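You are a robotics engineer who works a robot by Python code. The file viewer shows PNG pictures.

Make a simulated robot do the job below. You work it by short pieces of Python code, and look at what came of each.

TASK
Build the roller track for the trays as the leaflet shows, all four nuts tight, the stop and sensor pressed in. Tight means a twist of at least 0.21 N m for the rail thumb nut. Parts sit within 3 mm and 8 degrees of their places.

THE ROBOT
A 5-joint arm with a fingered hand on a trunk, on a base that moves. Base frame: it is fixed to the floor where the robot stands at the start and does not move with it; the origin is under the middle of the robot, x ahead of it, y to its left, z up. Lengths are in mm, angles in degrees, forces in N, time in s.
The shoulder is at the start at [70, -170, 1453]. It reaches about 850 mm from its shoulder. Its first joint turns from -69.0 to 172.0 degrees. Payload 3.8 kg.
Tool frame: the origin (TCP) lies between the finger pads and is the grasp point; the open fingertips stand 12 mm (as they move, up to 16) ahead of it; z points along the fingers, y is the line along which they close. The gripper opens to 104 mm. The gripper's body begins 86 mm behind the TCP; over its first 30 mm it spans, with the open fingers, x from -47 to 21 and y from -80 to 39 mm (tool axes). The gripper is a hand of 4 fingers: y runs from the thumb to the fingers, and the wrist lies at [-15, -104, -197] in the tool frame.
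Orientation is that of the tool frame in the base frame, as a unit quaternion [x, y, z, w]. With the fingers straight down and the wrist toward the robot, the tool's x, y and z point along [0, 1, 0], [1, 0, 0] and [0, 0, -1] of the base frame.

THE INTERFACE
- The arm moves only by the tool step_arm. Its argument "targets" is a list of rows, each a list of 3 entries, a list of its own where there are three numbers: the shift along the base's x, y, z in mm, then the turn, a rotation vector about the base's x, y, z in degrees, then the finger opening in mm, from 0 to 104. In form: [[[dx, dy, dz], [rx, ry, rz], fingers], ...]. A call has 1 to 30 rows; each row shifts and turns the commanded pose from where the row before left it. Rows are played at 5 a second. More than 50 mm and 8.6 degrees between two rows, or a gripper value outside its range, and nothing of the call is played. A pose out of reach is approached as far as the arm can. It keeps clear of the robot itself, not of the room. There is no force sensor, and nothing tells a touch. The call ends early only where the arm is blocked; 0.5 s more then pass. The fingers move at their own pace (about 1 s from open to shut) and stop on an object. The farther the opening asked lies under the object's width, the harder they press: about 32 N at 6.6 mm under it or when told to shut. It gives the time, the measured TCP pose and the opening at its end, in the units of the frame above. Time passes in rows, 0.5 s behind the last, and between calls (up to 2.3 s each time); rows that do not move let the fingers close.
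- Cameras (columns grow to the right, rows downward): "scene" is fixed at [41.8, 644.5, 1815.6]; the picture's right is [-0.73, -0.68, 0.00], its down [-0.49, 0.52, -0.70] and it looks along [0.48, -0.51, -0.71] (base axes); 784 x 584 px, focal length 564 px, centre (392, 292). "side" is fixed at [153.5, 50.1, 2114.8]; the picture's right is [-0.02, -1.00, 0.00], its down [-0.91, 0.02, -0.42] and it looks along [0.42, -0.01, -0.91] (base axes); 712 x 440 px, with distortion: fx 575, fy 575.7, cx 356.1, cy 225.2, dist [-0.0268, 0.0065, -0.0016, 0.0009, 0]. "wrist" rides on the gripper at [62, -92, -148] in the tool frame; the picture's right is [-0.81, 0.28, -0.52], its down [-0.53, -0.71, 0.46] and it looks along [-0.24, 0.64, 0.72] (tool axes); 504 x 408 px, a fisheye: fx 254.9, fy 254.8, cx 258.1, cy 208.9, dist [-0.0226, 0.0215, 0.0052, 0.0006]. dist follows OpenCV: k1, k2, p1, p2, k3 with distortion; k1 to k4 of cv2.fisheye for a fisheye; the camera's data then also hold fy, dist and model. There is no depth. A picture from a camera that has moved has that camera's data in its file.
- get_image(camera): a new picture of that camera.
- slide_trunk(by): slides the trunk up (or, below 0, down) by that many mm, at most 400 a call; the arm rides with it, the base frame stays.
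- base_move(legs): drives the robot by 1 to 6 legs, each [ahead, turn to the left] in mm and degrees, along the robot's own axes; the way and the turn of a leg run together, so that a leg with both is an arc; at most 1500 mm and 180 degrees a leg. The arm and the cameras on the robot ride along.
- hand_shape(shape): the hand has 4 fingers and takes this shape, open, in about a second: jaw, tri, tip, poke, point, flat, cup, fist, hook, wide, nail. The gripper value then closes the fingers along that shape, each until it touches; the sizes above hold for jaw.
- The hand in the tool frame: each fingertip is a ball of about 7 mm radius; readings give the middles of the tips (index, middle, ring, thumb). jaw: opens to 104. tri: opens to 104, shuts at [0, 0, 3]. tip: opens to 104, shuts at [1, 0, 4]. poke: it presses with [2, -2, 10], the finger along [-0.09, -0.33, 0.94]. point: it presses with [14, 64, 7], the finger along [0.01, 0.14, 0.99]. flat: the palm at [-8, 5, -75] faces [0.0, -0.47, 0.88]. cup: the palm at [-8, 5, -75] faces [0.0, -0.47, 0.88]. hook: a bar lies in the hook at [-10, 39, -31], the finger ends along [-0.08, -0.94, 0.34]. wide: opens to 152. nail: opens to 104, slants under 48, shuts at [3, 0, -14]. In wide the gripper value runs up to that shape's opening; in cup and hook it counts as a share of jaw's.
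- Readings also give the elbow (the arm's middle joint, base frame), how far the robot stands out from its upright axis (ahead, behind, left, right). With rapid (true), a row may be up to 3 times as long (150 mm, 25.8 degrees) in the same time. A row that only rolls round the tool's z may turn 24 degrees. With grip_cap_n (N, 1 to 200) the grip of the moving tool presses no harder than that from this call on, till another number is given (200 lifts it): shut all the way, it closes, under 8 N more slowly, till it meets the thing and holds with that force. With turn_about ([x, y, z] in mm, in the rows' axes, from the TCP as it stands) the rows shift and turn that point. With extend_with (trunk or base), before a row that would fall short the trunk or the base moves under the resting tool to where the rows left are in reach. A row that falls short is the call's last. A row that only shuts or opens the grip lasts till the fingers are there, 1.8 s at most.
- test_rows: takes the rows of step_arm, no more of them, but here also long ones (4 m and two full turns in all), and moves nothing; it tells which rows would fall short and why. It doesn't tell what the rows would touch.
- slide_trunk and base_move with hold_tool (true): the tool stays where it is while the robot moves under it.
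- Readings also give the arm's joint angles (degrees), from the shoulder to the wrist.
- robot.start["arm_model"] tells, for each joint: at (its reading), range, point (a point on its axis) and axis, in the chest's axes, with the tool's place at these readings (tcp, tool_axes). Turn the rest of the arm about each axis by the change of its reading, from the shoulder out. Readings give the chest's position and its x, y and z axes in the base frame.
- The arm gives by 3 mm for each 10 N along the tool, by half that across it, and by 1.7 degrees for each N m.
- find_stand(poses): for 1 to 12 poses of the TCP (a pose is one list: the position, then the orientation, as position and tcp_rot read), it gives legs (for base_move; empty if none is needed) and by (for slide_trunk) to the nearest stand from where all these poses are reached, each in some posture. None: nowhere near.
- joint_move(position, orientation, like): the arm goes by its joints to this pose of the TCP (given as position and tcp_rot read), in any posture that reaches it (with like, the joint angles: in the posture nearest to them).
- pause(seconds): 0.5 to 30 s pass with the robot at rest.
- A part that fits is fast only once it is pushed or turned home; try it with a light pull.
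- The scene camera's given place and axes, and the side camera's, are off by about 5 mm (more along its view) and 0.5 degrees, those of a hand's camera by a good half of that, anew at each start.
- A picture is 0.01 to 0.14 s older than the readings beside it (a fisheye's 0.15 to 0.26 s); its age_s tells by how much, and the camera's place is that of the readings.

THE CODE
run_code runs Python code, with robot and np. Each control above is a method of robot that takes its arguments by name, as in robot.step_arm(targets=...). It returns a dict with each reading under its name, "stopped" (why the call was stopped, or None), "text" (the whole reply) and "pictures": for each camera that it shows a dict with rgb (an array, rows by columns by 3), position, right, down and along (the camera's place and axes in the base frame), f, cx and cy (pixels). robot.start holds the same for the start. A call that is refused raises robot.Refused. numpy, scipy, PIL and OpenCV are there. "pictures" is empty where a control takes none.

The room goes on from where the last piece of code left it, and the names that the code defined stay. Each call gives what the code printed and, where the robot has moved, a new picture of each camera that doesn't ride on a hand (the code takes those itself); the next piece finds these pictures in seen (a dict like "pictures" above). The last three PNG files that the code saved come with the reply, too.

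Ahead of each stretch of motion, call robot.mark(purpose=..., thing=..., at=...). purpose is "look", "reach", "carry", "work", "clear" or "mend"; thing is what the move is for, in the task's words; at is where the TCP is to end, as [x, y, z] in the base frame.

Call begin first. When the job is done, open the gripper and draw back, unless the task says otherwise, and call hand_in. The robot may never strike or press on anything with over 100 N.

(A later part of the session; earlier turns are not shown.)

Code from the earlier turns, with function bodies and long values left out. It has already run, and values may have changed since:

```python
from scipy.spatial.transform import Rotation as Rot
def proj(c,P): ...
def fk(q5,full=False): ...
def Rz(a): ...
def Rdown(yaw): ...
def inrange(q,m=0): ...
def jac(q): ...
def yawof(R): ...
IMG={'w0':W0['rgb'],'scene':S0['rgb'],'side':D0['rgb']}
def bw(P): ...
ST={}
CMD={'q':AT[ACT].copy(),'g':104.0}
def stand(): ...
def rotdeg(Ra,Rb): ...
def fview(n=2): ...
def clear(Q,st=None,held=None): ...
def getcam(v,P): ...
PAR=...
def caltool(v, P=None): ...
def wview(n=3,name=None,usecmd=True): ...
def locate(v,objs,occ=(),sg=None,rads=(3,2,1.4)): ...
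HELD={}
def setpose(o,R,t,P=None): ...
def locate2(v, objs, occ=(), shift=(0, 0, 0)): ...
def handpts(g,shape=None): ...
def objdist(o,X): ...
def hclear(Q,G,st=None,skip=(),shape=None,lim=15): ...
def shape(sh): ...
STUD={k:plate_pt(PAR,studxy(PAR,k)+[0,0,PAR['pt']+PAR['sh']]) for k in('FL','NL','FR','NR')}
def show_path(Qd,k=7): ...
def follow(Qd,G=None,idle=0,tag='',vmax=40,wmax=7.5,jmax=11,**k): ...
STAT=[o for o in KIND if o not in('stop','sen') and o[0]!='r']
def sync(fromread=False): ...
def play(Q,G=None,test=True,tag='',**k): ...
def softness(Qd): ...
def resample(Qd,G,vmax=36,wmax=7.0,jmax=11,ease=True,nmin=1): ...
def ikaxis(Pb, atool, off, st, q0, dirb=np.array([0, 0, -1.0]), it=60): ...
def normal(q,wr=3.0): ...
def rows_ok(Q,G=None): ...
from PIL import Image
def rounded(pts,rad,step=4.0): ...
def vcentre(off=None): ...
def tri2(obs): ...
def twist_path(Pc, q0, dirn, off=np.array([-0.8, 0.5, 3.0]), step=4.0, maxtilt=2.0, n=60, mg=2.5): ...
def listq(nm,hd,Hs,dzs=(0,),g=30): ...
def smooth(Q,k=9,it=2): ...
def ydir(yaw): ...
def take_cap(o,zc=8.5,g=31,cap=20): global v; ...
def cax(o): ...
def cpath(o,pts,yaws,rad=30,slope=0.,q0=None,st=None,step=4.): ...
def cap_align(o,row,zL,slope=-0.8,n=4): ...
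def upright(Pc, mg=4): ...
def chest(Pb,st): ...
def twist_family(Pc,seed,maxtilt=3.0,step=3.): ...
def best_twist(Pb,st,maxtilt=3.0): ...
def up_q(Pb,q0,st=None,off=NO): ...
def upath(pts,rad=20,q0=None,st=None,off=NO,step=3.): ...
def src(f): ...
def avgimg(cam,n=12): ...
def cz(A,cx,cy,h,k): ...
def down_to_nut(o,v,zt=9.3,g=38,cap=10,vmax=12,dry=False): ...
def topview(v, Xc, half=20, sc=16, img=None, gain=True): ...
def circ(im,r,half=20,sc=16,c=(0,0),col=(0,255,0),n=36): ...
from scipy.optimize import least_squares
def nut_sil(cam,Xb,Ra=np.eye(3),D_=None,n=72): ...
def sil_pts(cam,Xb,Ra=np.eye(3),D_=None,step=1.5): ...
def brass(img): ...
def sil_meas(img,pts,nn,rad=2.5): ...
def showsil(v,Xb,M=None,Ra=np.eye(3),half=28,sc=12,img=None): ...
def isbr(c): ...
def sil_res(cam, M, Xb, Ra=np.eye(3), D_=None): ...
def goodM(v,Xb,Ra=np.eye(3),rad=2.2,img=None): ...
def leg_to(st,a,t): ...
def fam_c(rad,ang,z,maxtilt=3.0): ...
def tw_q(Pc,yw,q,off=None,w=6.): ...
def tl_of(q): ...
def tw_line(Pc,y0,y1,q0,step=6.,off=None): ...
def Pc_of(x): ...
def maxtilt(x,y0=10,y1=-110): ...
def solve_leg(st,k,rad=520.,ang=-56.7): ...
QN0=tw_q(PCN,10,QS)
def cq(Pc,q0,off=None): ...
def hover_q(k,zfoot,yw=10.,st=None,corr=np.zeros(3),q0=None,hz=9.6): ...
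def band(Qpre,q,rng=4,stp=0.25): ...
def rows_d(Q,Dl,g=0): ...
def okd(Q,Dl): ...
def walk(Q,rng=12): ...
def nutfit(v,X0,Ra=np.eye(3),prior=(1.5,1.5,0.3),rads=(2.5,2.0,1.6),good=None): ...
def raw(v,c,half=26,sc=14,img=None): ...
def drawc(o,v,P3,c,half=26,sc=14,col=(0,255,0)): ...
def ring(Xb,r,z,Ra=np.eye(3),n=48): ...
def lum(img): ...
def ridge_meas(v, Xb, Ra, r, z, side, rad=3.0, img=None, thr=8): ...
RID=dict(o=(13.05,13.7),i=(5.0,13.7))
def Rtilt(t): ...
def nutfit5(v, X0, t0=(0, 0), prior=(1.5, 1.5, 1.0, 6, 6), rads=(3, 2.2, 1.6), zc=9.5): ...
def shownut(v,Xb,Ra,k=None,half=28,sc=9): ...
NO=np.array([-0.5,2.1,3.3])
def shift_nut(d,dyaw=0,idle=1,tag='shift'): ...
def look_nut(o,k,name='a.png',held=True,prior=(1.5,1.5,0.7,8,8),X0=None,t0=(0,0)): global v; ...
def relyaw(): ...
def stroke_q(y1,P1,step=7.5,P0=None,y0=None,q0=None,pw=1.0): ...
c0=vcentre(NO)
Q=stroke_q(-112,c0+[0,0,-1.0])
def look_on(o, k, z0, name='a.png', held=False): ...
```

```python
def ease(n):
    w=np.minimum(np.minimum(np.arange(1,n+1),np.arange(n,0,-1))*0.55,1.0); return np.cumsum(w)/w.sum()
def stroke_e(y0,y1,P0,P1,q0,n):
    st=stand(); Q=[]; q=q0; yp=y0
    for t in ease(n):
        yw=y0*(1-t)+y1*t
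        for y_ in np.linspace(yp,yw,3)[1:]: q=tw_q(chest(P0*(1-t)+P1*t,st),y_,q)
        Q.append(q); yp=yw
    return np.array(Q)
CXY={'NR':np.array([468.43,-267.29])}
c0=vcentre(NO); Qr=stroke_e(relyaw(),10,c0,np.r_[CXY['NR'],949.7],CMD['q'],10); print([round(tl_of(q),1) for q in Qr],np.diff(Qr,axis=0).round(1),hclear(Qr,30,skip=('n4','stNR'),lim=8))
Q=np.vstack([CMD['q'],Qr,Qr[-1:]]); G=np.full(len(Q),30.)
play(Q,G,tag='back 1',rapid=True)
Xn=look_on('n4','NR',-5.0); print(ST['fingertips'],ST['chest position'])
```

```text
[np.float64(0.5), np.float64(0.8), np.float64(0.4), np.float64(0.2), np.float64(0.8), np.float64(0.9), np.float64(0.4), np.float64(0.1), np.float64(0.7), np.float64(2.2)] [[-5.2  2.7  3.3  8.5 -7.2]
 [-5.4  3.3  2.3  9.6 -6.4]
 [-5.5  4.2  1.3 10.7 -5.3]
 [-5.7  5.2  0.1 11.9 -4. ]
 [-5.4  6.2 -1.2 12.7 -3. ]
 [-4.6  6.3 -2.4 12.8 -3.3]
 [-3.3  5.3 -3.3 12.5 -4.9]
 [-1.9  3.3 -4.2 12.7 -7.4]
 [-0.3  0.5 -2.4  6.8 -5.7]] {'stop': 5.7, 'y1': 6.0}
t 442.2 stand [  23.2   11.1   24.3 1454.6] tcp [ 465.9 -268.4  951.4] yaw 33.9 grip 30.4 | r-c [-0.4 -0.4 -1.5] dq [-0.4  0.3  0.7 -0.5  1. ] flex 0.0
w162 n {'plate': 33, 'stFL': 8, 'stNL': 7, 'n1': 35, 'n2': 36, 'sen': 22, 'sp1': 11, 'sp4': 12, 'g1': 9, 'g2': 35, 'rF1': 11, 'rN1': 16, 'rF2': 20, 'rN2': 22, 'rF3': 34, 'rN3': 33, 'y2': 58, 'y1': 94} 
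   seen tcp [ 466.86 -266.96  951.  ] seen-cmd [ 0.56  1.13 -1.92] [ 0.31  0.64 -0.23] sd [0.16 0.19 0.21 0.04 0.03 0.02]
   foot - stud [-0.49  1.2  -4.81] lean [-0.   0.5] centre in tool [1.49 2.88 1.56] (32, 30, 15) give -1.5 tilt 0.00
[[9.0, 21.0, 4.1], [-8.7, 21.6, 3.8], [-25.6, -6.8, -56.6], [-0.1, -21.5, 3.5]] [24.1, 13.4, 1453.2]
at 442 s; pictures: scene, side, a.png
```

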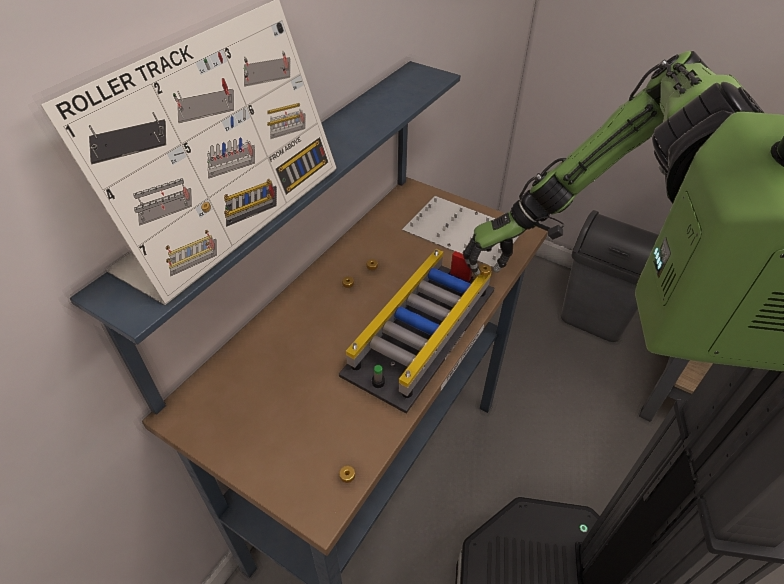

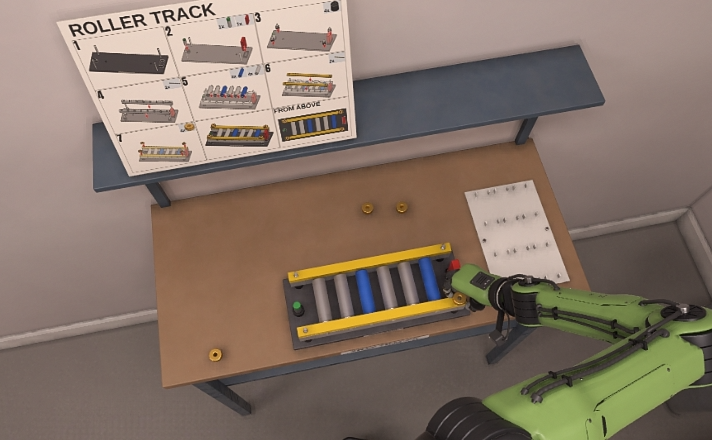

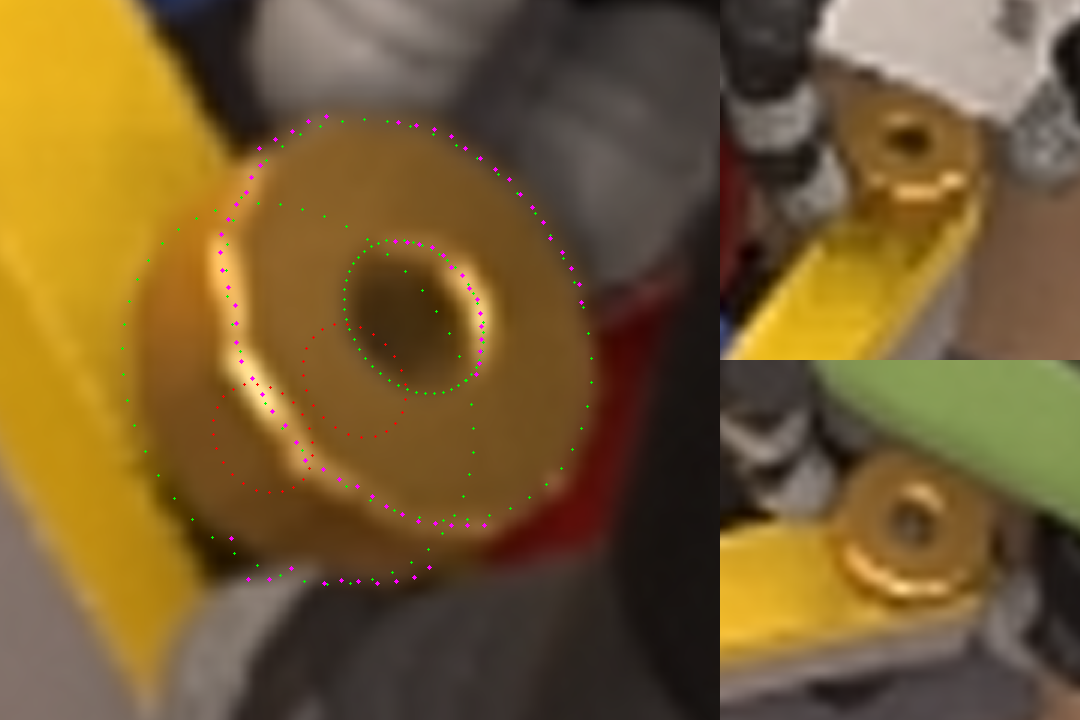

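```python
def cycle(k,zs,feed=1.2,y0=10,y1=-113,n=11,nb=9,go=30,cap=10,dstart=(-0.6,0.9,0),znext=None,back=True,idle=1,dry=False):
    # pinch at the stroke's start, turn clockwise, open, swing back.  zs: commanded height of the pinch centre at the start
    st=stand(); C_k=CXY[k]; Pa=np.r_[C_k,zs]+dstart; Pb_=np.r_[C_k,zs-feed]
    qa=tw_q(chest(Pa+[0,0,0.02],st),y0,CMD['q']); Qt=stroke_e(y0,y1,Pa,Pb_,qa,n)
    qo=tw_q(chest(Pb_+[0,0,0.1],st),y1,Qt[-1]); Q=[qa[None],qa[None],Qt]; G=[0,0]+[0]*n
    if back:
        Pn=np.r_[C_k,zs if znext is None else znext]+dstart; Qr=stroke_e(y1,y0,Pb_+[0,0,0.1],Pn,qo,nb)
        Q+=[qo[None],qo[None],Qr]+[Qr[-1:]]*idle; G+=[go]*(2+nb+idle)
    else: Q+=[Qt[-1:]]*idle; G+=[0]*idle
    Q=np.vstack(Q); G=np.array(G,float)
    if dry: print([round(tl_of(q),1) for q in Q],rows_ok(Q,G),hclear(Q,np.where(G>0,G,20),skip=('n1','n2','n3','n4','st'+k),lim=8)); return Q,G
    play(Q,G,tag='stroke',rapid=True,grip_cap_n=cap)
cycle('NR',950.6,feed=2.2,znext=950.3,dry=True)
cycle('NR',950.6,feed=2.2,znext=950.3,idle=1)
Xn=look_on('n4','NR',-5.5); print(ST['fingertips'],ST['chest position'])
```

```text
[np.float64(1.9), np.float64(1.9), np.float64(0.5), np.float64(0.2), np.float64(0.2), np.float64(0.8), np.float64(0.9), np.float64(0.6), np.float64(0.0), np.float64(0.5), np.float64(0.7), np.float64(0.3), np.float64(0.2), np.float64(0.2), np.float64(0.2), np.float64(0.4), np.float64(0.7), np.float64(0.2), np.float64(0.5), np.float64(0.9), np.float64(0.6), np.float64(0.1), np.float64(0.4), np.float64(2.0), np.float64(2.0)] every row is in reach {'stop': 7.0, 'y1': 7.0}
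t 448.1 stand [  23.2   11.1   24.3 1454.6] tcp [ 466.3 -266.6  952.4] yaw 33.9 grip 31.0 | r-c [ 0.6  0.6 -1.1] dq [-0.2 -0.1  0.6 -0.6  0.4] flex 0.2
w163 n {'plate': 33, 'stFL': 9, 'stNL': 7, 'n1': 38, 'n2': 35, 'sen': 22, 'sp1': 11, 'sp4': 14, 'g1': 9, 'g2': 35, 'rF1': 11, 'rN1': 14, 'rF2': 20, 'rN2': 22, 'rF3': 33, 'rN3': 31, 'y2': 59, 'y1': 92} 
   seen tcp [ 466.01 -265.63  950.97] seen-cmd [ 0.3   1.56 -2.56] [ 0.36  0.38 -0.43] sd [0.16 0.19 0.21 0.04 0.03 0.02]
   foot - stud [-0.3   1.21 -5.5 ] lean [0.1 0.7] centre in tool [-0.16  3.03  2.22] (35, 23, 12) give -1.1 tilt 0.16
[[8.6, 21.2, 3.7], [-8.7, 21.6, 3.8], [-25.7, -6.9, -55.1], [-1.7, -22.9, 1.5]] [23.9, 13.5, 1453.7]
at 448 s; pictures: scene, side, a.png
```

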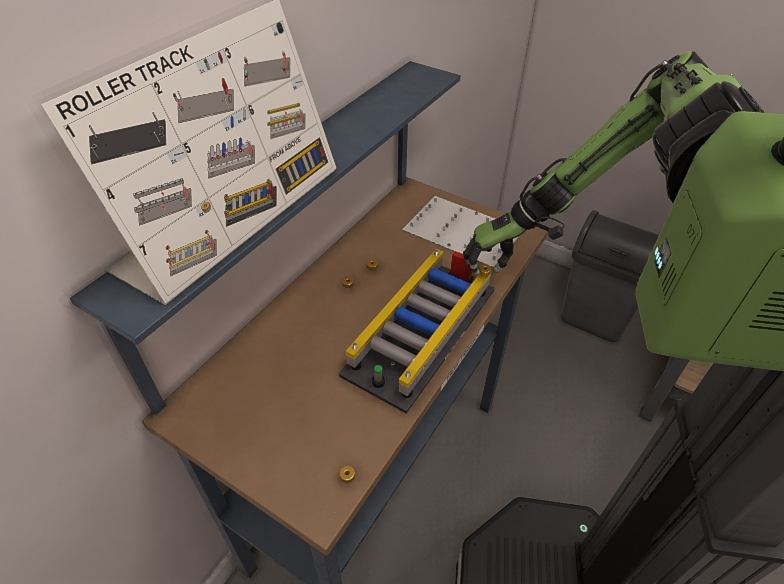

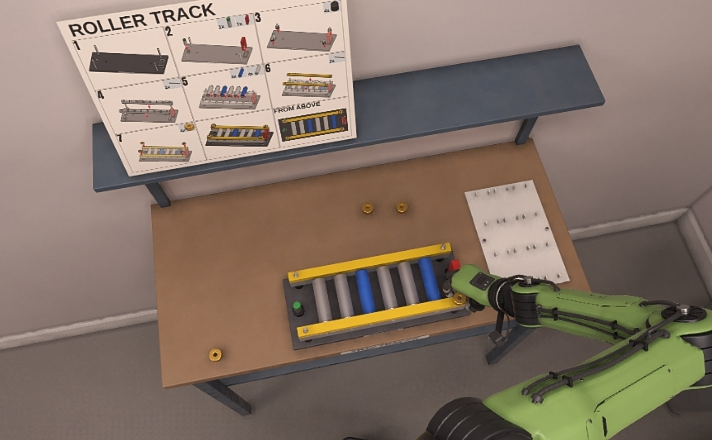

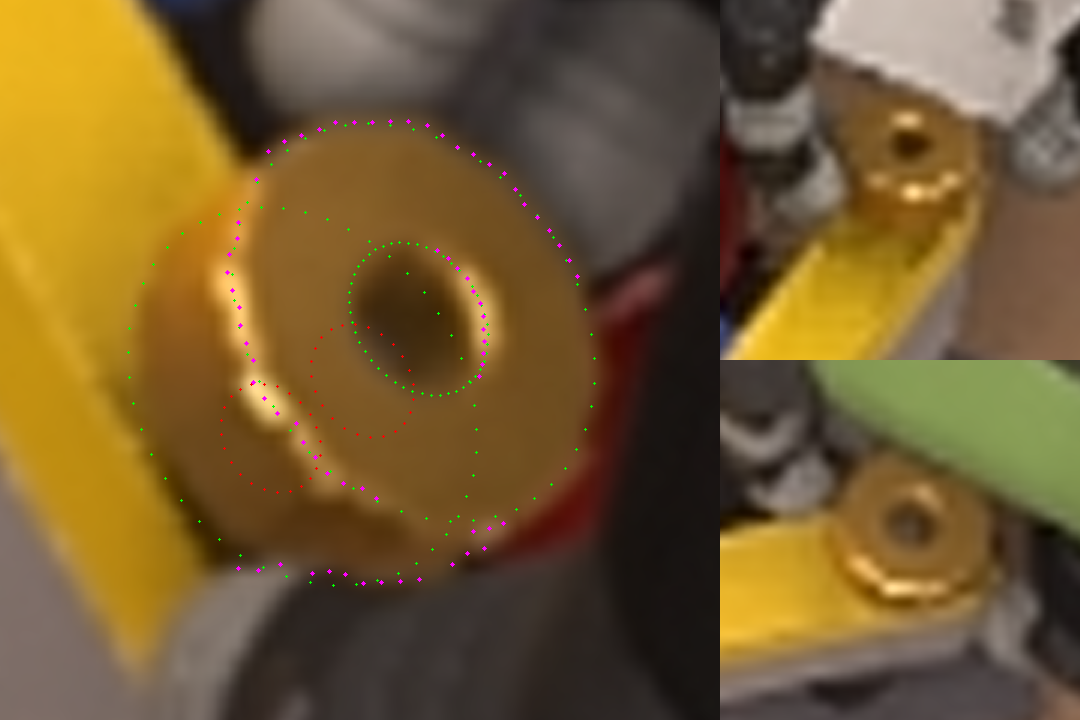

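```python
for z in (950,947,944.5):
    Q=tw_line(chest(np.r_[CXY['NR'],z],stand()),10,-113,QN0,step=9); print(z,[round(float(tl_of(q)),1) for q in Q])
cycle('NR',950.3,feed=2.6,y0=10,znext=949.6,idle=0)
cycle('NR',949.6,feed=2.6,y0=10,znext=948.9,idle=0)
cycle('NR',948.9,feed=2.6,y0=10,znext=950.6,idle=1)
Xn=look_on('n4','NR',-7.5); print(ST['fingertips'],ST['chest position'])
```

```text
950 [2.1, 0.4, 0.2, 0.0, 0.4, 0.8, 1.0, 0.9, 0.6, 0.2, 0.3, 0.5, 0.6, 0.3, 0.3]
947 [3.1, 1.2, 0.5, 0.4, 0.6, 0.8, 0.9, 0.7, 0.4, 0.1, 0.5, 0.7, 0.8, 0.5, 0.1]
944.5 [3.9, 1.9, 0.9, 0.7, 0.7, 0.8, 0.8, 0.6, 0.2, 0.3, 0.7, 0.9, 1.0, 0.7, 0.1]
t 454.7 stand [  23.2   11.1   24.3 1454.6] tcp [ 466.7 -266.8  951.9] yaw 34.3 grip 29.2 | r-c [ 1.1  0.4 -0.9] dq [-0.6  0.8  0.4  0.2  1.2] flex -0.1
t 461.3 stand [  23.2   11.1   24.3 1454.6] tcp [ 465.8 -268.5  950.5] yaw 34.3 grip 30.4 | r-c [ 0.1 -1.3 -1.6] dq [-0.5  0.5  0.2  0.3  0.8] flex -0.1
t 468.1 stand [  23.2   11.1   24.3 1454.6] tcp [ 465.9 -266.7  951.5] yaw 34.1 grip 31.3 | r-c [ 0.2  0.5 -2.3] dq [-0.5  0.5  0.4 -0.   0.9] flex -0.0
w164 n {'plate': 32, 'stFL': 9, 'stNL': 7, 'n1': 37, 'n2': 34, 'sen': 22, 'sp1': 11, 'sp4': 12, 'g1': 9, 'g2': 35, 'rF1': 9, 'rN1': 15, 'rF2': 19, 'rN2': 22, 'rF3': 34, 'rN3': 32, 'y2': 58, 'y1': 92} 
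   seen tcp [ 466.22 -266.16  951.4 ] seen-cmd [ 0.51  1.02 -2.43] [0.31 0.63 0.07] sd [0.16 0.19 0.22 0.04 0.03 0.02]
   foot - stud [-0.32  1.3  -6.69] lean [0.  0.1] centre in tool [0.38 3.1  3.82] (30, 26, 13) give -2.3 tilt -0.02
[[9.8, 21.8, 3.8], [-9.1, 21.9, 3.2], [-25.5, -7.2, -55.8], [-1.6, -20.9, 2.9]] [24.1, 13.6, 1453.1]
at 468 s; pictures: scene, side, a.png
```

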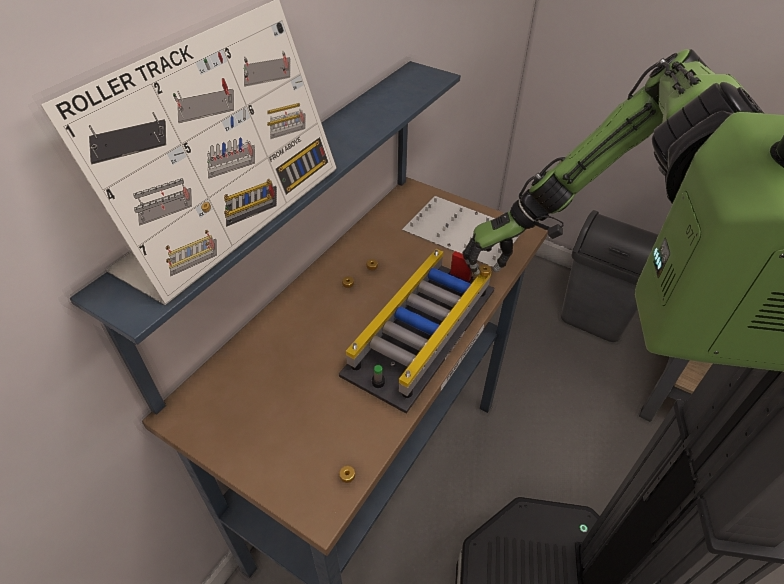

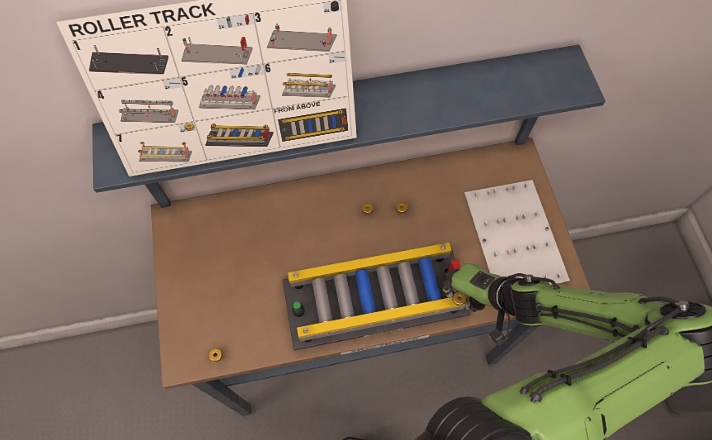

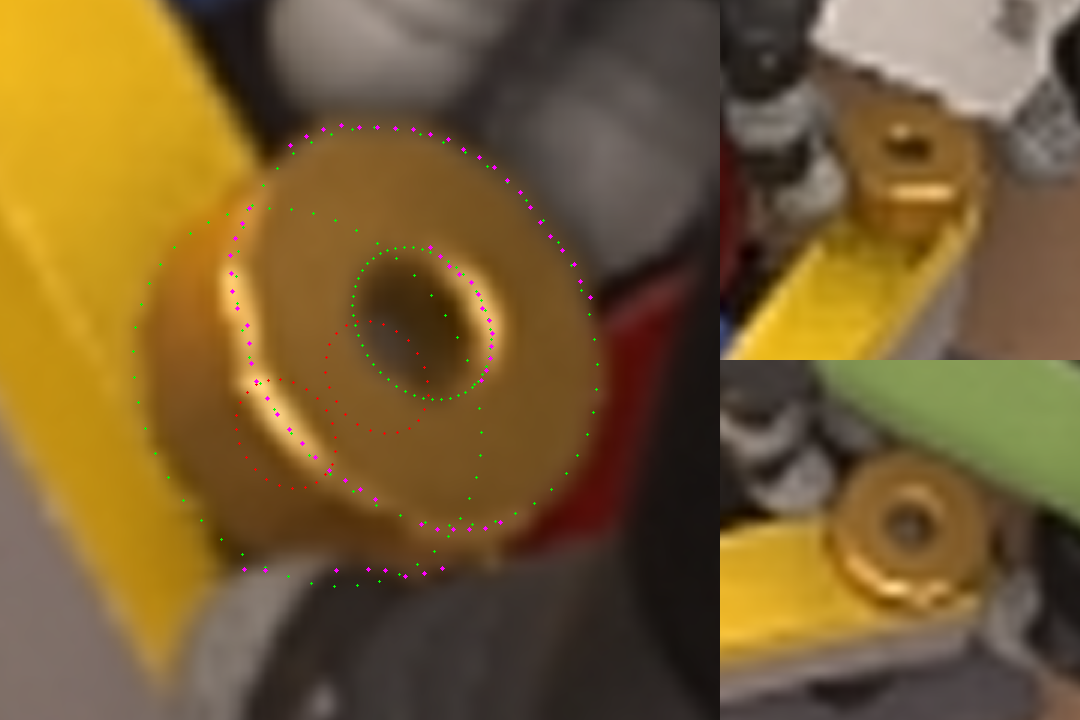

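```python
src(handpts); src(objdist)
PKA=np.array([-0.09,-0.33,0.94]); PKA/=np.linalg.norm(PKA); PKO=np.array([2,-2,10.])-7*PKA; print(PKO)
st=stand(); Pn=np.r_[STUD['NR'][:2],944.5]
sols=[]
for q0 in tw_line(chest(Pn,st),10,-113,QN0,step=20):
    for w in (1.0,):
        q,ok=ikaxis(Pn,PKA,PKO,st,q0)
        if ok and inrange(q,1) and not any(np.abs(q-x).max()<1 for x in sols): sols.append(q)
for q in sols: print(q.round(1),yawof(fk(q)[1]),softness(q[None]))
def lean_fam(Pb,atool,off,st,q0,ys):
    out=[]; q=np.array(q0,float); Pc=chest(Pb,st)
    for yw in ys:
        Rt=Rdown(yw); a=Rt@atool; ax=np.cross(a,[0,0,-1.]); Rw=Rot.from_rotvec(ax/np.linalg.norm(ax)*np.arccos(-a[2])).as_matrix()@Rt
        q=fit_q(Pc,Rw,q,off); p,R=fk(q); out.append(np.r_[q,yw,np.degrees(np.arccos(-(R@atool)[2])),(R.T@[0,0,-1.])[:2]*57.3])
    return np.array(out)
def fit_q(Pc,Rw,q,off,w=3.):
    q=np.array(q,float)
    for it in range(20):
        p,R,Jp,Jr=jac(q); o_=R@off; Jo=Jp+np.cross(Jr.T,o_).T*np.pi/180; er=np.degrees(Rot.from_matrix(Rw@R.T).as_rotvec())
        W_w=np.array([1,1,w]); J=np.vstack([20*Jo,W_w[:,None]*Jr]); e=np.r_[20*(Pc-p-o_),W_w*er]; d=np.linalg.solve(J.T@J+1e-3*np.eye(5),J.T@e); q=q+d*min(1,10/max(np.abs(d).max(),1e-9))
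        if np.abs(d).max()<0.01: break
    return q
print(lean_fam(Pn,PKA,PKO,st,QN0,np.arange(20,-130,-10)).round(1))
```

```text
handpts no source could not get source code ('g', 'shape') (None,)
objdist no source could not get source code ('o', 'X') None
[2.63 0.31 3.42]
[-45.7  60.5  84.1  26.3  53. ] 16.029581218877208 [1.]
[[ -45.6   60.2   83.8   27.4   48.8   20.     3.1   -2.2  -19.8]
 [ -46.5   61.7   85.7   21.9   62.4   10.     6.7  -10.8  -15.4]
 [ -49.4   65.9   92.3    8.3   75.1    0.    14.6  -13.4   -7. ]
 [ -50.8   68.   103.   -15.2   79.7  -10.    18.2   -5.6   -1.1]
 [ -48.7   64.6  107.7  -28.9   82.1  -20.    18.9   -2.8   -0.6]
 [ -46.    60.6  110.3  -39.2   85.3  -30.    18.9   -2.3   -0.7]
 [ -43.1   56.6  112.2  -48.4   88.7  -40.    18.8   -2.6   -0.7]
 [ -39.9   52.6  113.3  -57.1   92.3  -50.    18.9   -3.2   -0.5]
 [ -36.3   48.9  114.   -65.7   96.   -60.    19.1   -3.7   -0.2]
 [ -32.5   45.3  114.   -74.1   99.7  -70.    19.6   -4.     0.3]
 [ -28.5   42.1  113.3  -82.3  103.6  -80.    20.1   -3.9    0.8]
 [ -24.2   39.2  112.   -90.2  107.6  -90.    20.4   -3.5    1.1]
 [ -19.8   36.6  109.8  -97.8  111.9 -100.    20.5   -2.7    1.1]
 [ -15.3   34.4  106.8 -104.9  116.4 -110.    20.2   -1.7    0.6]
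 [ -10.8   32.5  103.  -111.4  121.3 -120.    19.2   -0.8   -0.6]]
at 468 s; pictures: none, as the robot has not moved
```

```python
QPK=sols[0].copy(); RPK=fk(QPK)[1]
def orbit_q(Cb,angs,rads,zs,q0,Rw=None,st=None,off=None):
    st=stand() if st is None else st; off=PKO if off is None else off; Rw=RPK if Rw is None else Rw; q=q0; Q=[]
    for a,r,z in zip(angs,rads,zs):
        q=fit_q(chest(np.r_[Cb[0]+r*np.cos(np.radians(a)),Cb[1]+r*np.sin(np.radians(a)),z],st),Rw,q,off,w=0.7); Q.append(q)
    return np.array(Q)
a=np.arange(40,-321,-30); Qo=orbit_q(STUD['NR'],a,np.full(len(a),19.),np.full(len(a),944.5),QPK)
for a_,q in zip(a,Qo):
    R=fk(q)[1]; f_ax=Rz(st[2])@R@PKA; print(a_,q.round(1),'yaw %.1f'%yawof(R),'finger lean',np.degrees(-f_ax[:2]).round(1),normal(q).round(2))
qup=fit_q(chest(np.r_[STUD['NR'][:2]+25*np.array([np.cos(0.7),np.sin(0.7)]),976],st),RPK,QPK,PKO,w=0.7); print(qup.round(1),rotdeg(fk(qup)[1],RPK))
```

```text
40 [-43.5  58.9  86.2  21.3  52.7] yaw 13.7 finger lean [-1.1  0.4] [-0.38  0.05  0.54 -0.34 -0.37 -0.56]
10 [-43.1  59.3  84.4  22.7  53.2] yaw 13.4 finger lean [-1.2  0.5] [-0.38  0.07  0.54 -0.35 -0.36 -0.56]
-20 [-43.4  59.9  82.5  25.   53.6] yaw 13.8 finger lean [-1.   0.5] [-0.37  0.09  0.54 -0.36 -0.34 -0.56]
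-50 [-44.2  60.6  81.   27.5  53.8] yaw 14.7 finger lean [-0.6  0.3] [-0.35  0.11  0.55 -0.38 -0.3  -0.57]
-80 [-45.4  61.1  80.3  29.9  53.7] yaw 16.0 finger lean [-0.  0.] [-0.33  0.12  0.56 -0.4  -0.27 -0.57]
-110 [-46.6  61.4  80.5  31.3  53.3] yaw 17.2 finger lean [ 0.5 -0.3] [-0.32  0.11  0.57 -0.41 -0.25 -0.57]
-140 [-47.6  61.5  81.6  31.4  52.8] yaw 18.1 finger lean [ 0.8 -0.6] [-0.32  0.1   0.58 -0.41 -0.24 -0.57]
-170 [-48.1  61.3  83.5  30.   52.4] yaw 18.5 finger lean [ 1.  -0.6] [-0.32  0.08  0.59 -0.4  -0.25 -0.56]
-200 [-47.9  60.9  85.5  27.6  52.1] yaw 18.1 finger lean [ 0.9 -0.5] [-0.33  0.06  0.59 -0.39 -0.27 -0.56]
-230 [-47.1  60.2  87.2  24.7  52. ] yaw 17.1 finger lean [ 0.5 -0.2] [-0.35  0.04  0.58 -0.36 -0.3  -0.56]
-260 [-45.8  59.5  87.9  22.4  52.1] yaw 15.8 finger lean [-0.1  0. ] [-0.37  0.03  0.57 -0.34 -0.34 -0.55]
-290 [-44.5  59.   87.5  21.2  52.3] yaw 14.5 finger lean [-0.7  0.3] [-0.38  0.04  0.55 -0.34 -0.36 -0.55]
-320 [-43.5  58.9  86.2  21.3  52.7] yaw 13.7 finger lean [-1.1  0.4] [-0.38  0.05  0.54 -0.34 -0.37 -0.56]
[-46.5  67.7  87.1  26.9  58.5] [1.56 1.07 4.35]
at 468 s; pictures: none, as the robot has not moved
```

```python
from scipy.spatial.transform import Slerp
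def blend_path(pts,qb,off,rad=8,q0=None,st=None,step=2.,pw=1.0,w=0.7):
    # tool point off runs along pts (bench) while the hand turns from its present attitude to that of qb
    st=stand() if st is None else st; q=CMD['q'].copy() if q0 is None else np.array(q0,float); p,R=fk(q); P0=Rz(st[2])@(p+R@off)+[st[0],st[1],st[3]]
    pb,Rb_=fk(qb); P1=Rz(st[2])@(pb+Rb_@off)+[st[0],st[1],st[3]]
    X_=rounded([P0]+list(pts)+[P1],rad,step); Q=[q]; qa=q.copy()
    for i,P_ in enumerate(X_[1:]):
        t=((i+1)/(len(X_)-1))**pw; qi=qa*(1-t)+np.array(qb)*t; q=fit_q(chest(P_,st),fk(qi)[1],qi,off,w=w); Q.append(q)
    return np.array(Q)
setpose('n4',np.eye(3),np.r_[STUD['NR'][:2],STUD['NR'][2]-6.7]); HELD.pop('n4',None)
c0=vcentre(NO); Qd=blend_path([c0+[0,0,22]],qup,NO); print(Qd[::3].round(1)); show_path(Qd,8)
print([hclear(q[None],30,lim=6) for q in Qd[::3]],clear(Qd))
Q,G=resample(Qd,np.full(len(Qd),30.)); print(len(Q),rows_ok(np.vstack([Q,Qo]),np.full(len(Q)+len(Qo),30.)))
```

```text
[[-53.4  72.7 101.5  -5.5  64.4]
 [-55.1  76.4  99.4   0.7  66.8]
 [-55.5  77.9  95.8   9.8  66.9]
 [-54.9  77.6  92.5  17.6  65.7]
 [-53.6  76.3  90.7  21.5  64.4]
 [-51.9  74.2  89.9  22.8  62.8]
 [-50.1  72.   89.1  24.   61.3]
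 [-48.3  69.8  88.1  25.4  59.9]
 [-46.5  67.7  87.1  26.9  58.5]]
[[466, -267, 954], [466, -267, 960], [466, -268, 966], [467, -267, 973], [472, -264, 976], [478, -260, 977], [483, -257, 978], [489, -252, 979]]
[{'n4': 0.4}, {'n4': 1.7}, {'n4': 5.9}, {}, {}, {}, {}, {}, {}] {}
8 every row is in reach
at 468 s; pictures: scene, side
```

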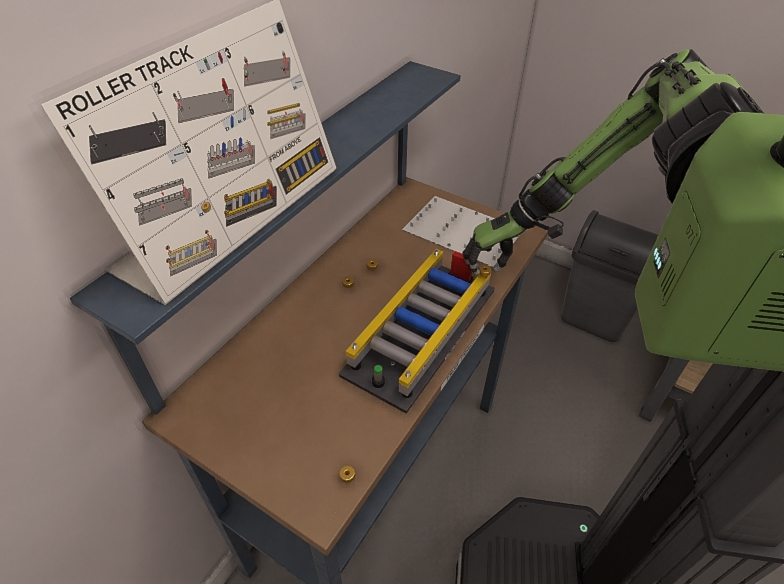

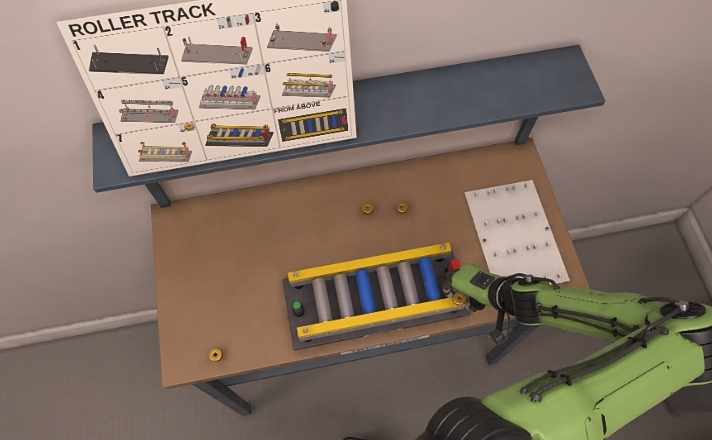

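```python
robot.mark(purpose='work',thing='rail thumb nut',at=[float(a) for a in bw(np.r_[STUD['NR'][:2]+[15,12],947.])])
follow(Qd,np.linspace(31,36,len(Qd)),tag='off the nut')
shape('poke'); print(ST['fingertips'],ST['grip_width'],CMD['g'])
v=wview(); fview(); locate(v,STAT,occ=('n4',))
Image.fromarray(np.clip(IMG[v],0,255).astype(np.uint8)).resize((1008,816),Image.LANCZOS).save('b.png')
X=np.r_[STUD['NR'][:2],990.]
Image.fromarray(np.hstack([raw(w,proj(getcam(w,PAR),X)[0].round(),60,6) for w in ('scene_now','side_now')])).save('a.png')
```

```text
t 470.2 stand [  23.2   11.1   24.3 1454.6] tcp [ 490.7 -253.6  976.8] yaw 43.9 grip 36.2 | r-c [ 1.4 -1.3 -2. ] dq [-0.6  0.5  0.2  0.1  0.9] flex -0.1
poke 0.1 [[2.1, 3.7, 3.6], [-9.2, -3.0, -41.0], [-25.0, -7.6, -48.1], [10.5, 1.4, -38.5]]
[[2.1, 3.7, 3.6], [-9.2, -3.0, -41.0], [-25.0, -7.6, -48.1], [10.5, 1.4, -38.5]] 0.1 0.0
w165 n {'slot': 22, 'stFL': 9, 'stNL': 7, 'n1': 42, 'sen': 17, 'stop': 27, 'sp1': 11, 'sp4': 11, 'g2': 40, 'rF1': 10, 'rN1': 15, 'rF2': 19, 'rN2': 20, 'rF3': 22, 'rN3': 19, 'y2': 37, 'y1': 103} 
   seen tcp [ 488.53 -253.16  977.1 ] seen-cmd [-0.75 -0.82 -1.69] [-0.08  0.19  0.18] sd [0.18 0.22 0.16 0.04 0.04 0.03]
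at 472 s; pictures: scene, side, b.png, a.png
```

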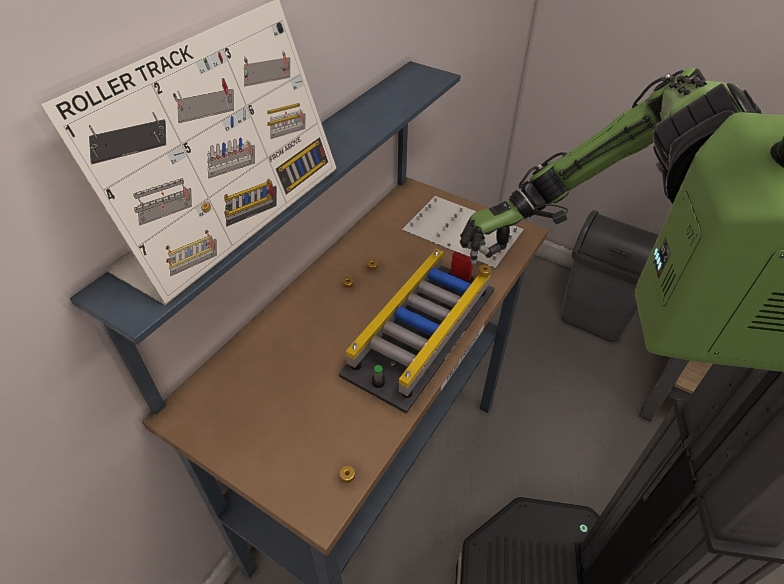

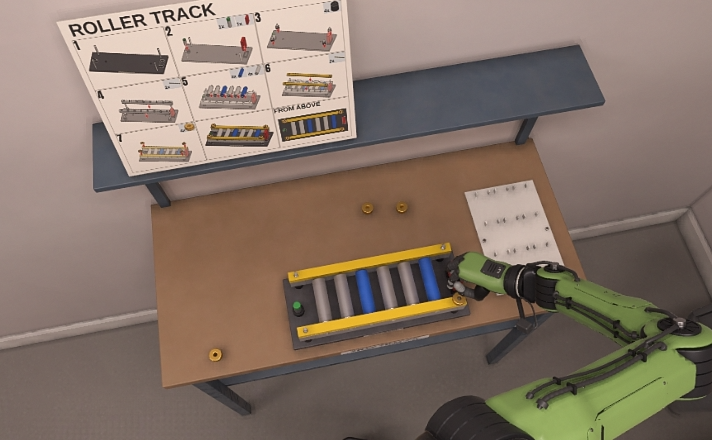

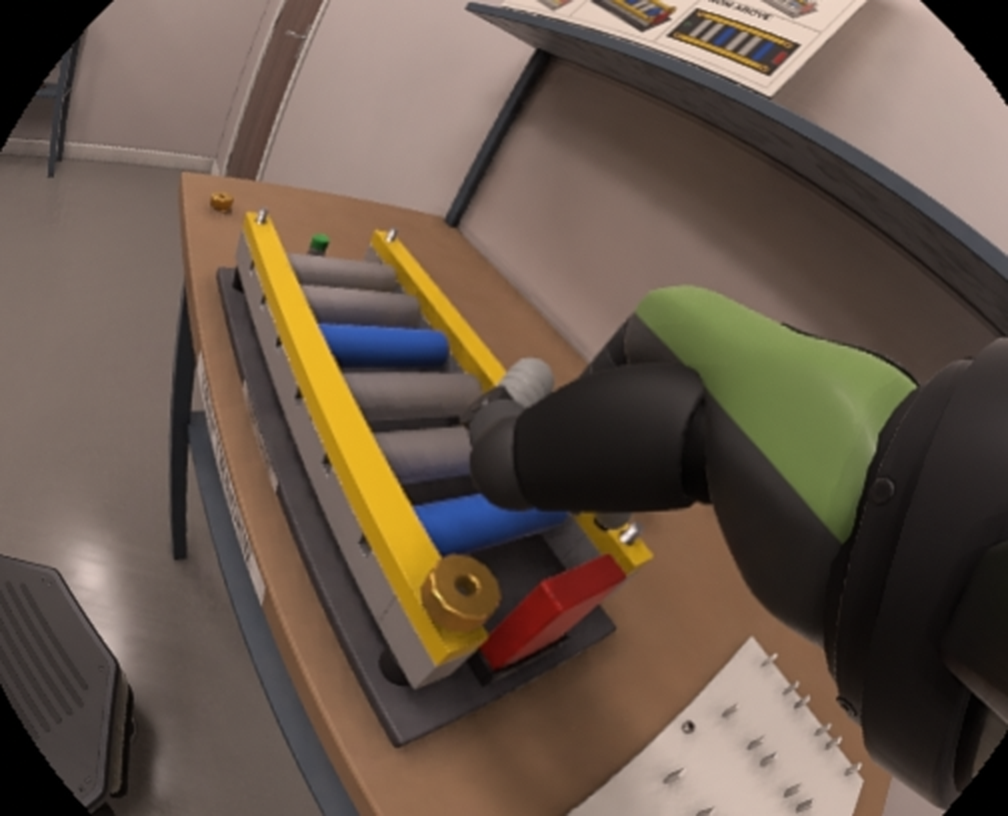

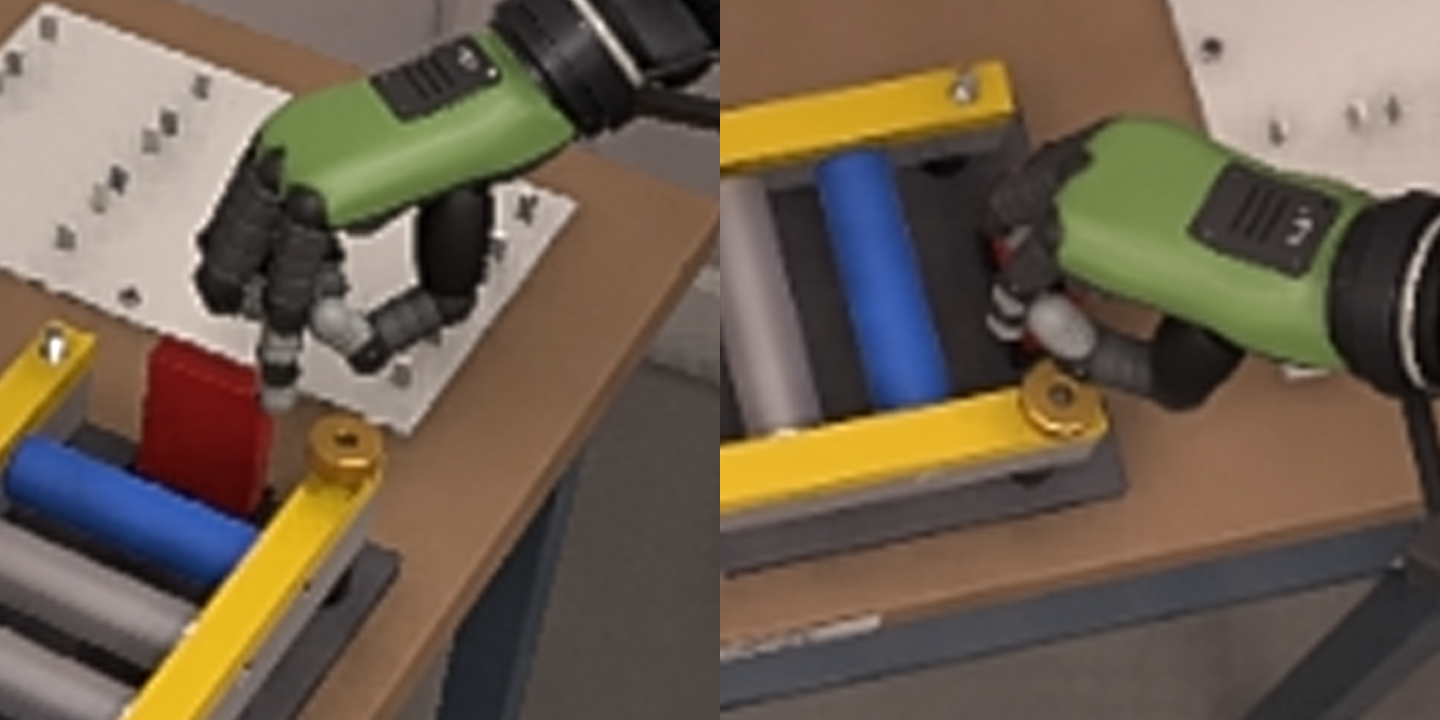

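```python
X=np.r_[STUD['NR'][:2],990.]; cs={w:proj(getcam(w,PAR),X)[0].round() for w in ('scene_now','side_now')}
def tri_px(obs,X0):
    r_=least_squares(lambda x: np.concatenate([proj(getcam(w,PAR),x)[0]-u for w,u in obs]),X0); return r_.x,r_.fun
p,R=caltool(v)
def S_px(a,b): return cs['scene_now']-60+np.array([a,b])/6
def D_px(a,b): return cs['side_now']-60+np.array([a-720,b])/6
for nm,obs in (('thumb tip',[('scene_now',S_px(340,322)),('side_now',D_px(1060,326)),(v,np.array([530,380])/2)]),
               ('IP',[('scene_now',S_px(368,350)),('side_now',D_px(1092,360)),(v,np.array([495,420])/2)]),
               ('MCP',[('scene_now',S_px(455,292)),('side_now',D_px(1180,375)),(v,np.array([515,462])/2)]),
               ('mid PIP',[('scene_now',S_px(222,285)),('side_now',D_px(1010,205))])):
    x,res=tri_px(obs,X); print(nm,x.round(1),'tool',(R.T@(x-p)).round(1),'above tip %.1f'%(x[2]-(p+R@PKO)[2]),res.round(1))
ims=[]
for w in ('scene_now','side_now'):
    c=proj(getcam(w,PAR),p)[0].round(); o=raw(w,c,22,14)
    drawc(o,w,np.array([p+R@PKO]),c,22,14,(255,0,0)); drawc(o,w,np.array([p+R@np.array([2.1,3.7,3.6])]),c,22,14,(0,255,0)); drawc(o,w,ring(np.r_[STUD['NR'][:2],STUD['NR'][2]-6.7],13,13.7),c,22,14,(0,255,255)); ims.append(o)
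Image.fromarray(np.hstack(ims)).save('a.png')
Xb,Ra,tl=nutfit5(v,np.r_[STUD['NR'][:2],938.],prior=(0.4,0.4,2,1.5,1.5)); print(Xb-STUD['NR'],tl); Image.fromarray(shownut(v,Xb,Ra,'NR',30,12)).save('b.png')
r=robot.test_rows(targets=[[[0,0,0],[0,0,0],0]]); print(r['text'])
```

```text
thumb tip [ 466.  -242.3 1029.3] tool [ 30.1   8.5 -48.8] above tip 55.0 [ 1.9 -0.4 -4.3  3.1  1.4  0.5]
IP [ 454.3 -248.2 1019.6] tool [ 33.4  -6.5 -43.1] above tip 45.3 [ 2.9 -1.1 -5.9  3.9  1.6  0.7]
MCP [ 435.8 -271.9 1031.7] tool [ 31.9 -30.9 -64.4] above tip 57.4 [ 2.   1.1 -5.4  6.1  2.   0.4]
mid PIP [ 520.1 -251.2 1013.6] tool [-16.9  34.3 -29.5] above tip 39.3 [-0. -0.  0.  0.]
[-1.37  0.18 -4.89] [-0.67  0.12]
every row is in reach
fingertips at the last pose, as now bent (base frame): [[527.0, -155.0, 975.0], [530.0, -181.0, 1015.0], [540.0, -196.0, 1018.0], [517.0, -166.0, 1016.0]]
at 472 s; pictures: scene, side, a.png, b.png
```

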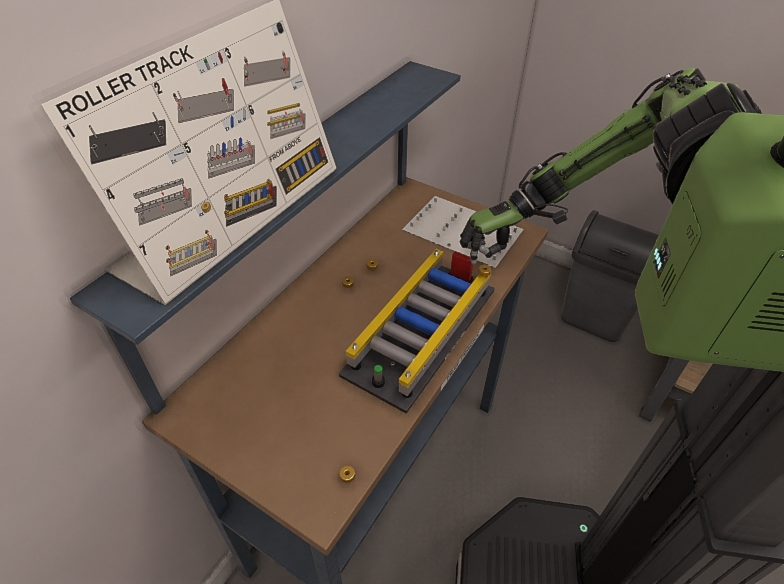

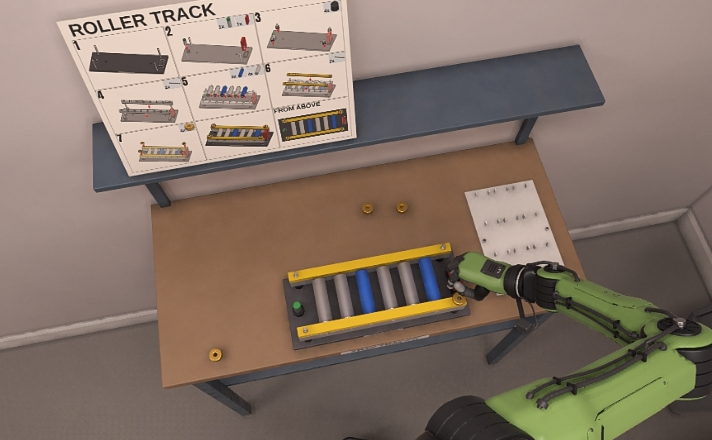

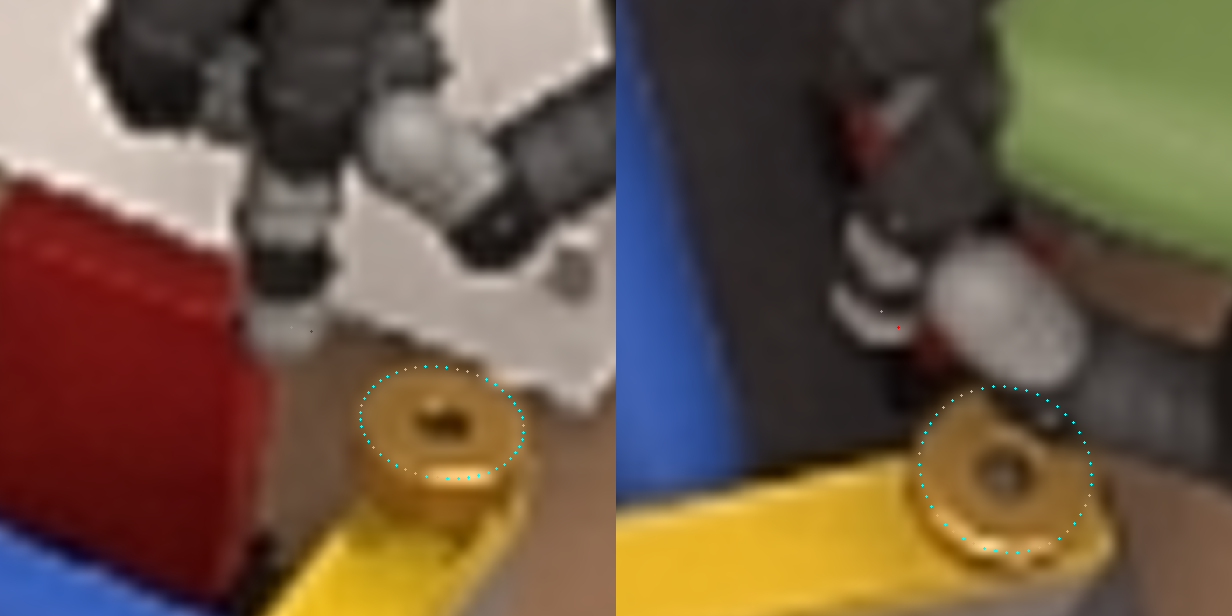

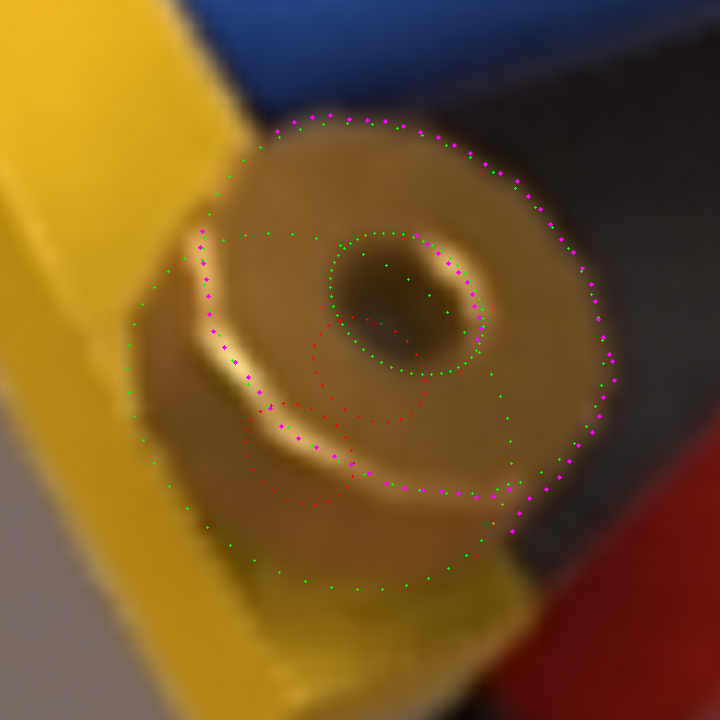

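```python
PKO=np.array([1.9,4.8,3.6]); DPK=np.array([-0.4,-0.2,-1.7])
Cb=STUD['NR'][:2]-DPK[:2]
qs=orbit_q(Cb,[45],[25.5],[945-DPK[2]],QPK)[0]; Qd=blend_path([],qs,PKO); Q,G=resample(Qd,np.zeros(len(Qd)),vmax=14); print(Q.round(1))
play(np.vstack([Q,Q[-1:]]),tag='beside the nut'); print(ST['fingertips'])
def look_tip(k,zn=-6.7,name='a.png'):
    global v
    v=wview(); fview(); locate2(v,STAT,occ=('n1','n2','n3','n4')); p,R=caltool(v); tp=p+R@PKO; d=tp-STUD[k]
    print('tip',tp.round(1),'radius %.1f dir %.0f'%(np.hypot(*d[:2]),np.degrees(np.arctan2(d[1],d[0]))),'reading',ST['fingertips'][0])
    ims=[]
    for w in ('scene_now','side_now'):
        c=proj(getcam(w,PAR),np.r_[STUD[k][:2],948.])[0].round(); o=raw(w,c,22,11)
        drawc(o,w,np.array([tp]),c,22,11,(255,0,0)); drawc(o,w,ring(np.r_[STUD[k][:2],STUD[k][2]+zn],13,13.7),c,22,11,(0,255,255)); ims.append(o)
    c=proj(getcam(v,PAR),np.r_[STUD[k][:2],948.])[0].round(); o=raw(v,c,44,11)[:,:]; drawc(o,v,np.array([tp]),c,44,11,(255,0,0))
    for r,z in (RID['o'],RID['i'],(13.0,0.4)): drawc(o,v,ring(np.r_[STUD[k][:2],STUD[k][2]+zn],r,z),c,44,11)
    Image.fromarray(np.hstack([o,np.vstack(ims)])).save(name); return tp
tp=look_tip('NR')
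```

```text
[[-46.   66.   87.2  25.6  57.3]
 [-44.9  62.6  87.2  23.1  55.1]
 [-43.9  60.   87.1  21.3  53.4]
 [-43.5  58.9  87.   20.5  52.7]]
t 473.5 stand [  23.2   11.1   24.3 1454.6] tcp [ 482.9 -252.6  946.5] yaw 37.7 grip 0.1 | r-c [-1.3 -0.2 -1.8] dq [-0.6  0.3  0.5  0.   0.8] flex 0.1
[[1.8, 1.0, 2.7], [-9.4, -4.0, -46.9], [-24.0, -6.3, -55.4], [5.2, -2.8, -40.1]]
w166 n {'plate': 35, 'slot': 5, 'stFL': 8, 'stNL': 9, 'n1': 36, 'sen': 16, 'sp1': 14, 'sp4': 13, 'g1': 3, 'g2': 33, 'rF1': 9, 'rN1': 15, 'rF2': 17, 'rN2': 16, 'rF3': 21, 'rN3': 28, 'y2': 52, 'y1': 94} 
   seen tcp [ 484.55 -250.69  945.23] seen-cmd [ 0.31  1.66 -3.07] [0.36 0.75 0.15] sd [0.16 0.2  0.21 0.04 0.03 0.02]
tip [ 487.7 -245.5  943.6] radius 27.3 dir 47 reading [1.8, 1.0, 2.7]
at 473 s; pictures: scene, side, a.png
```

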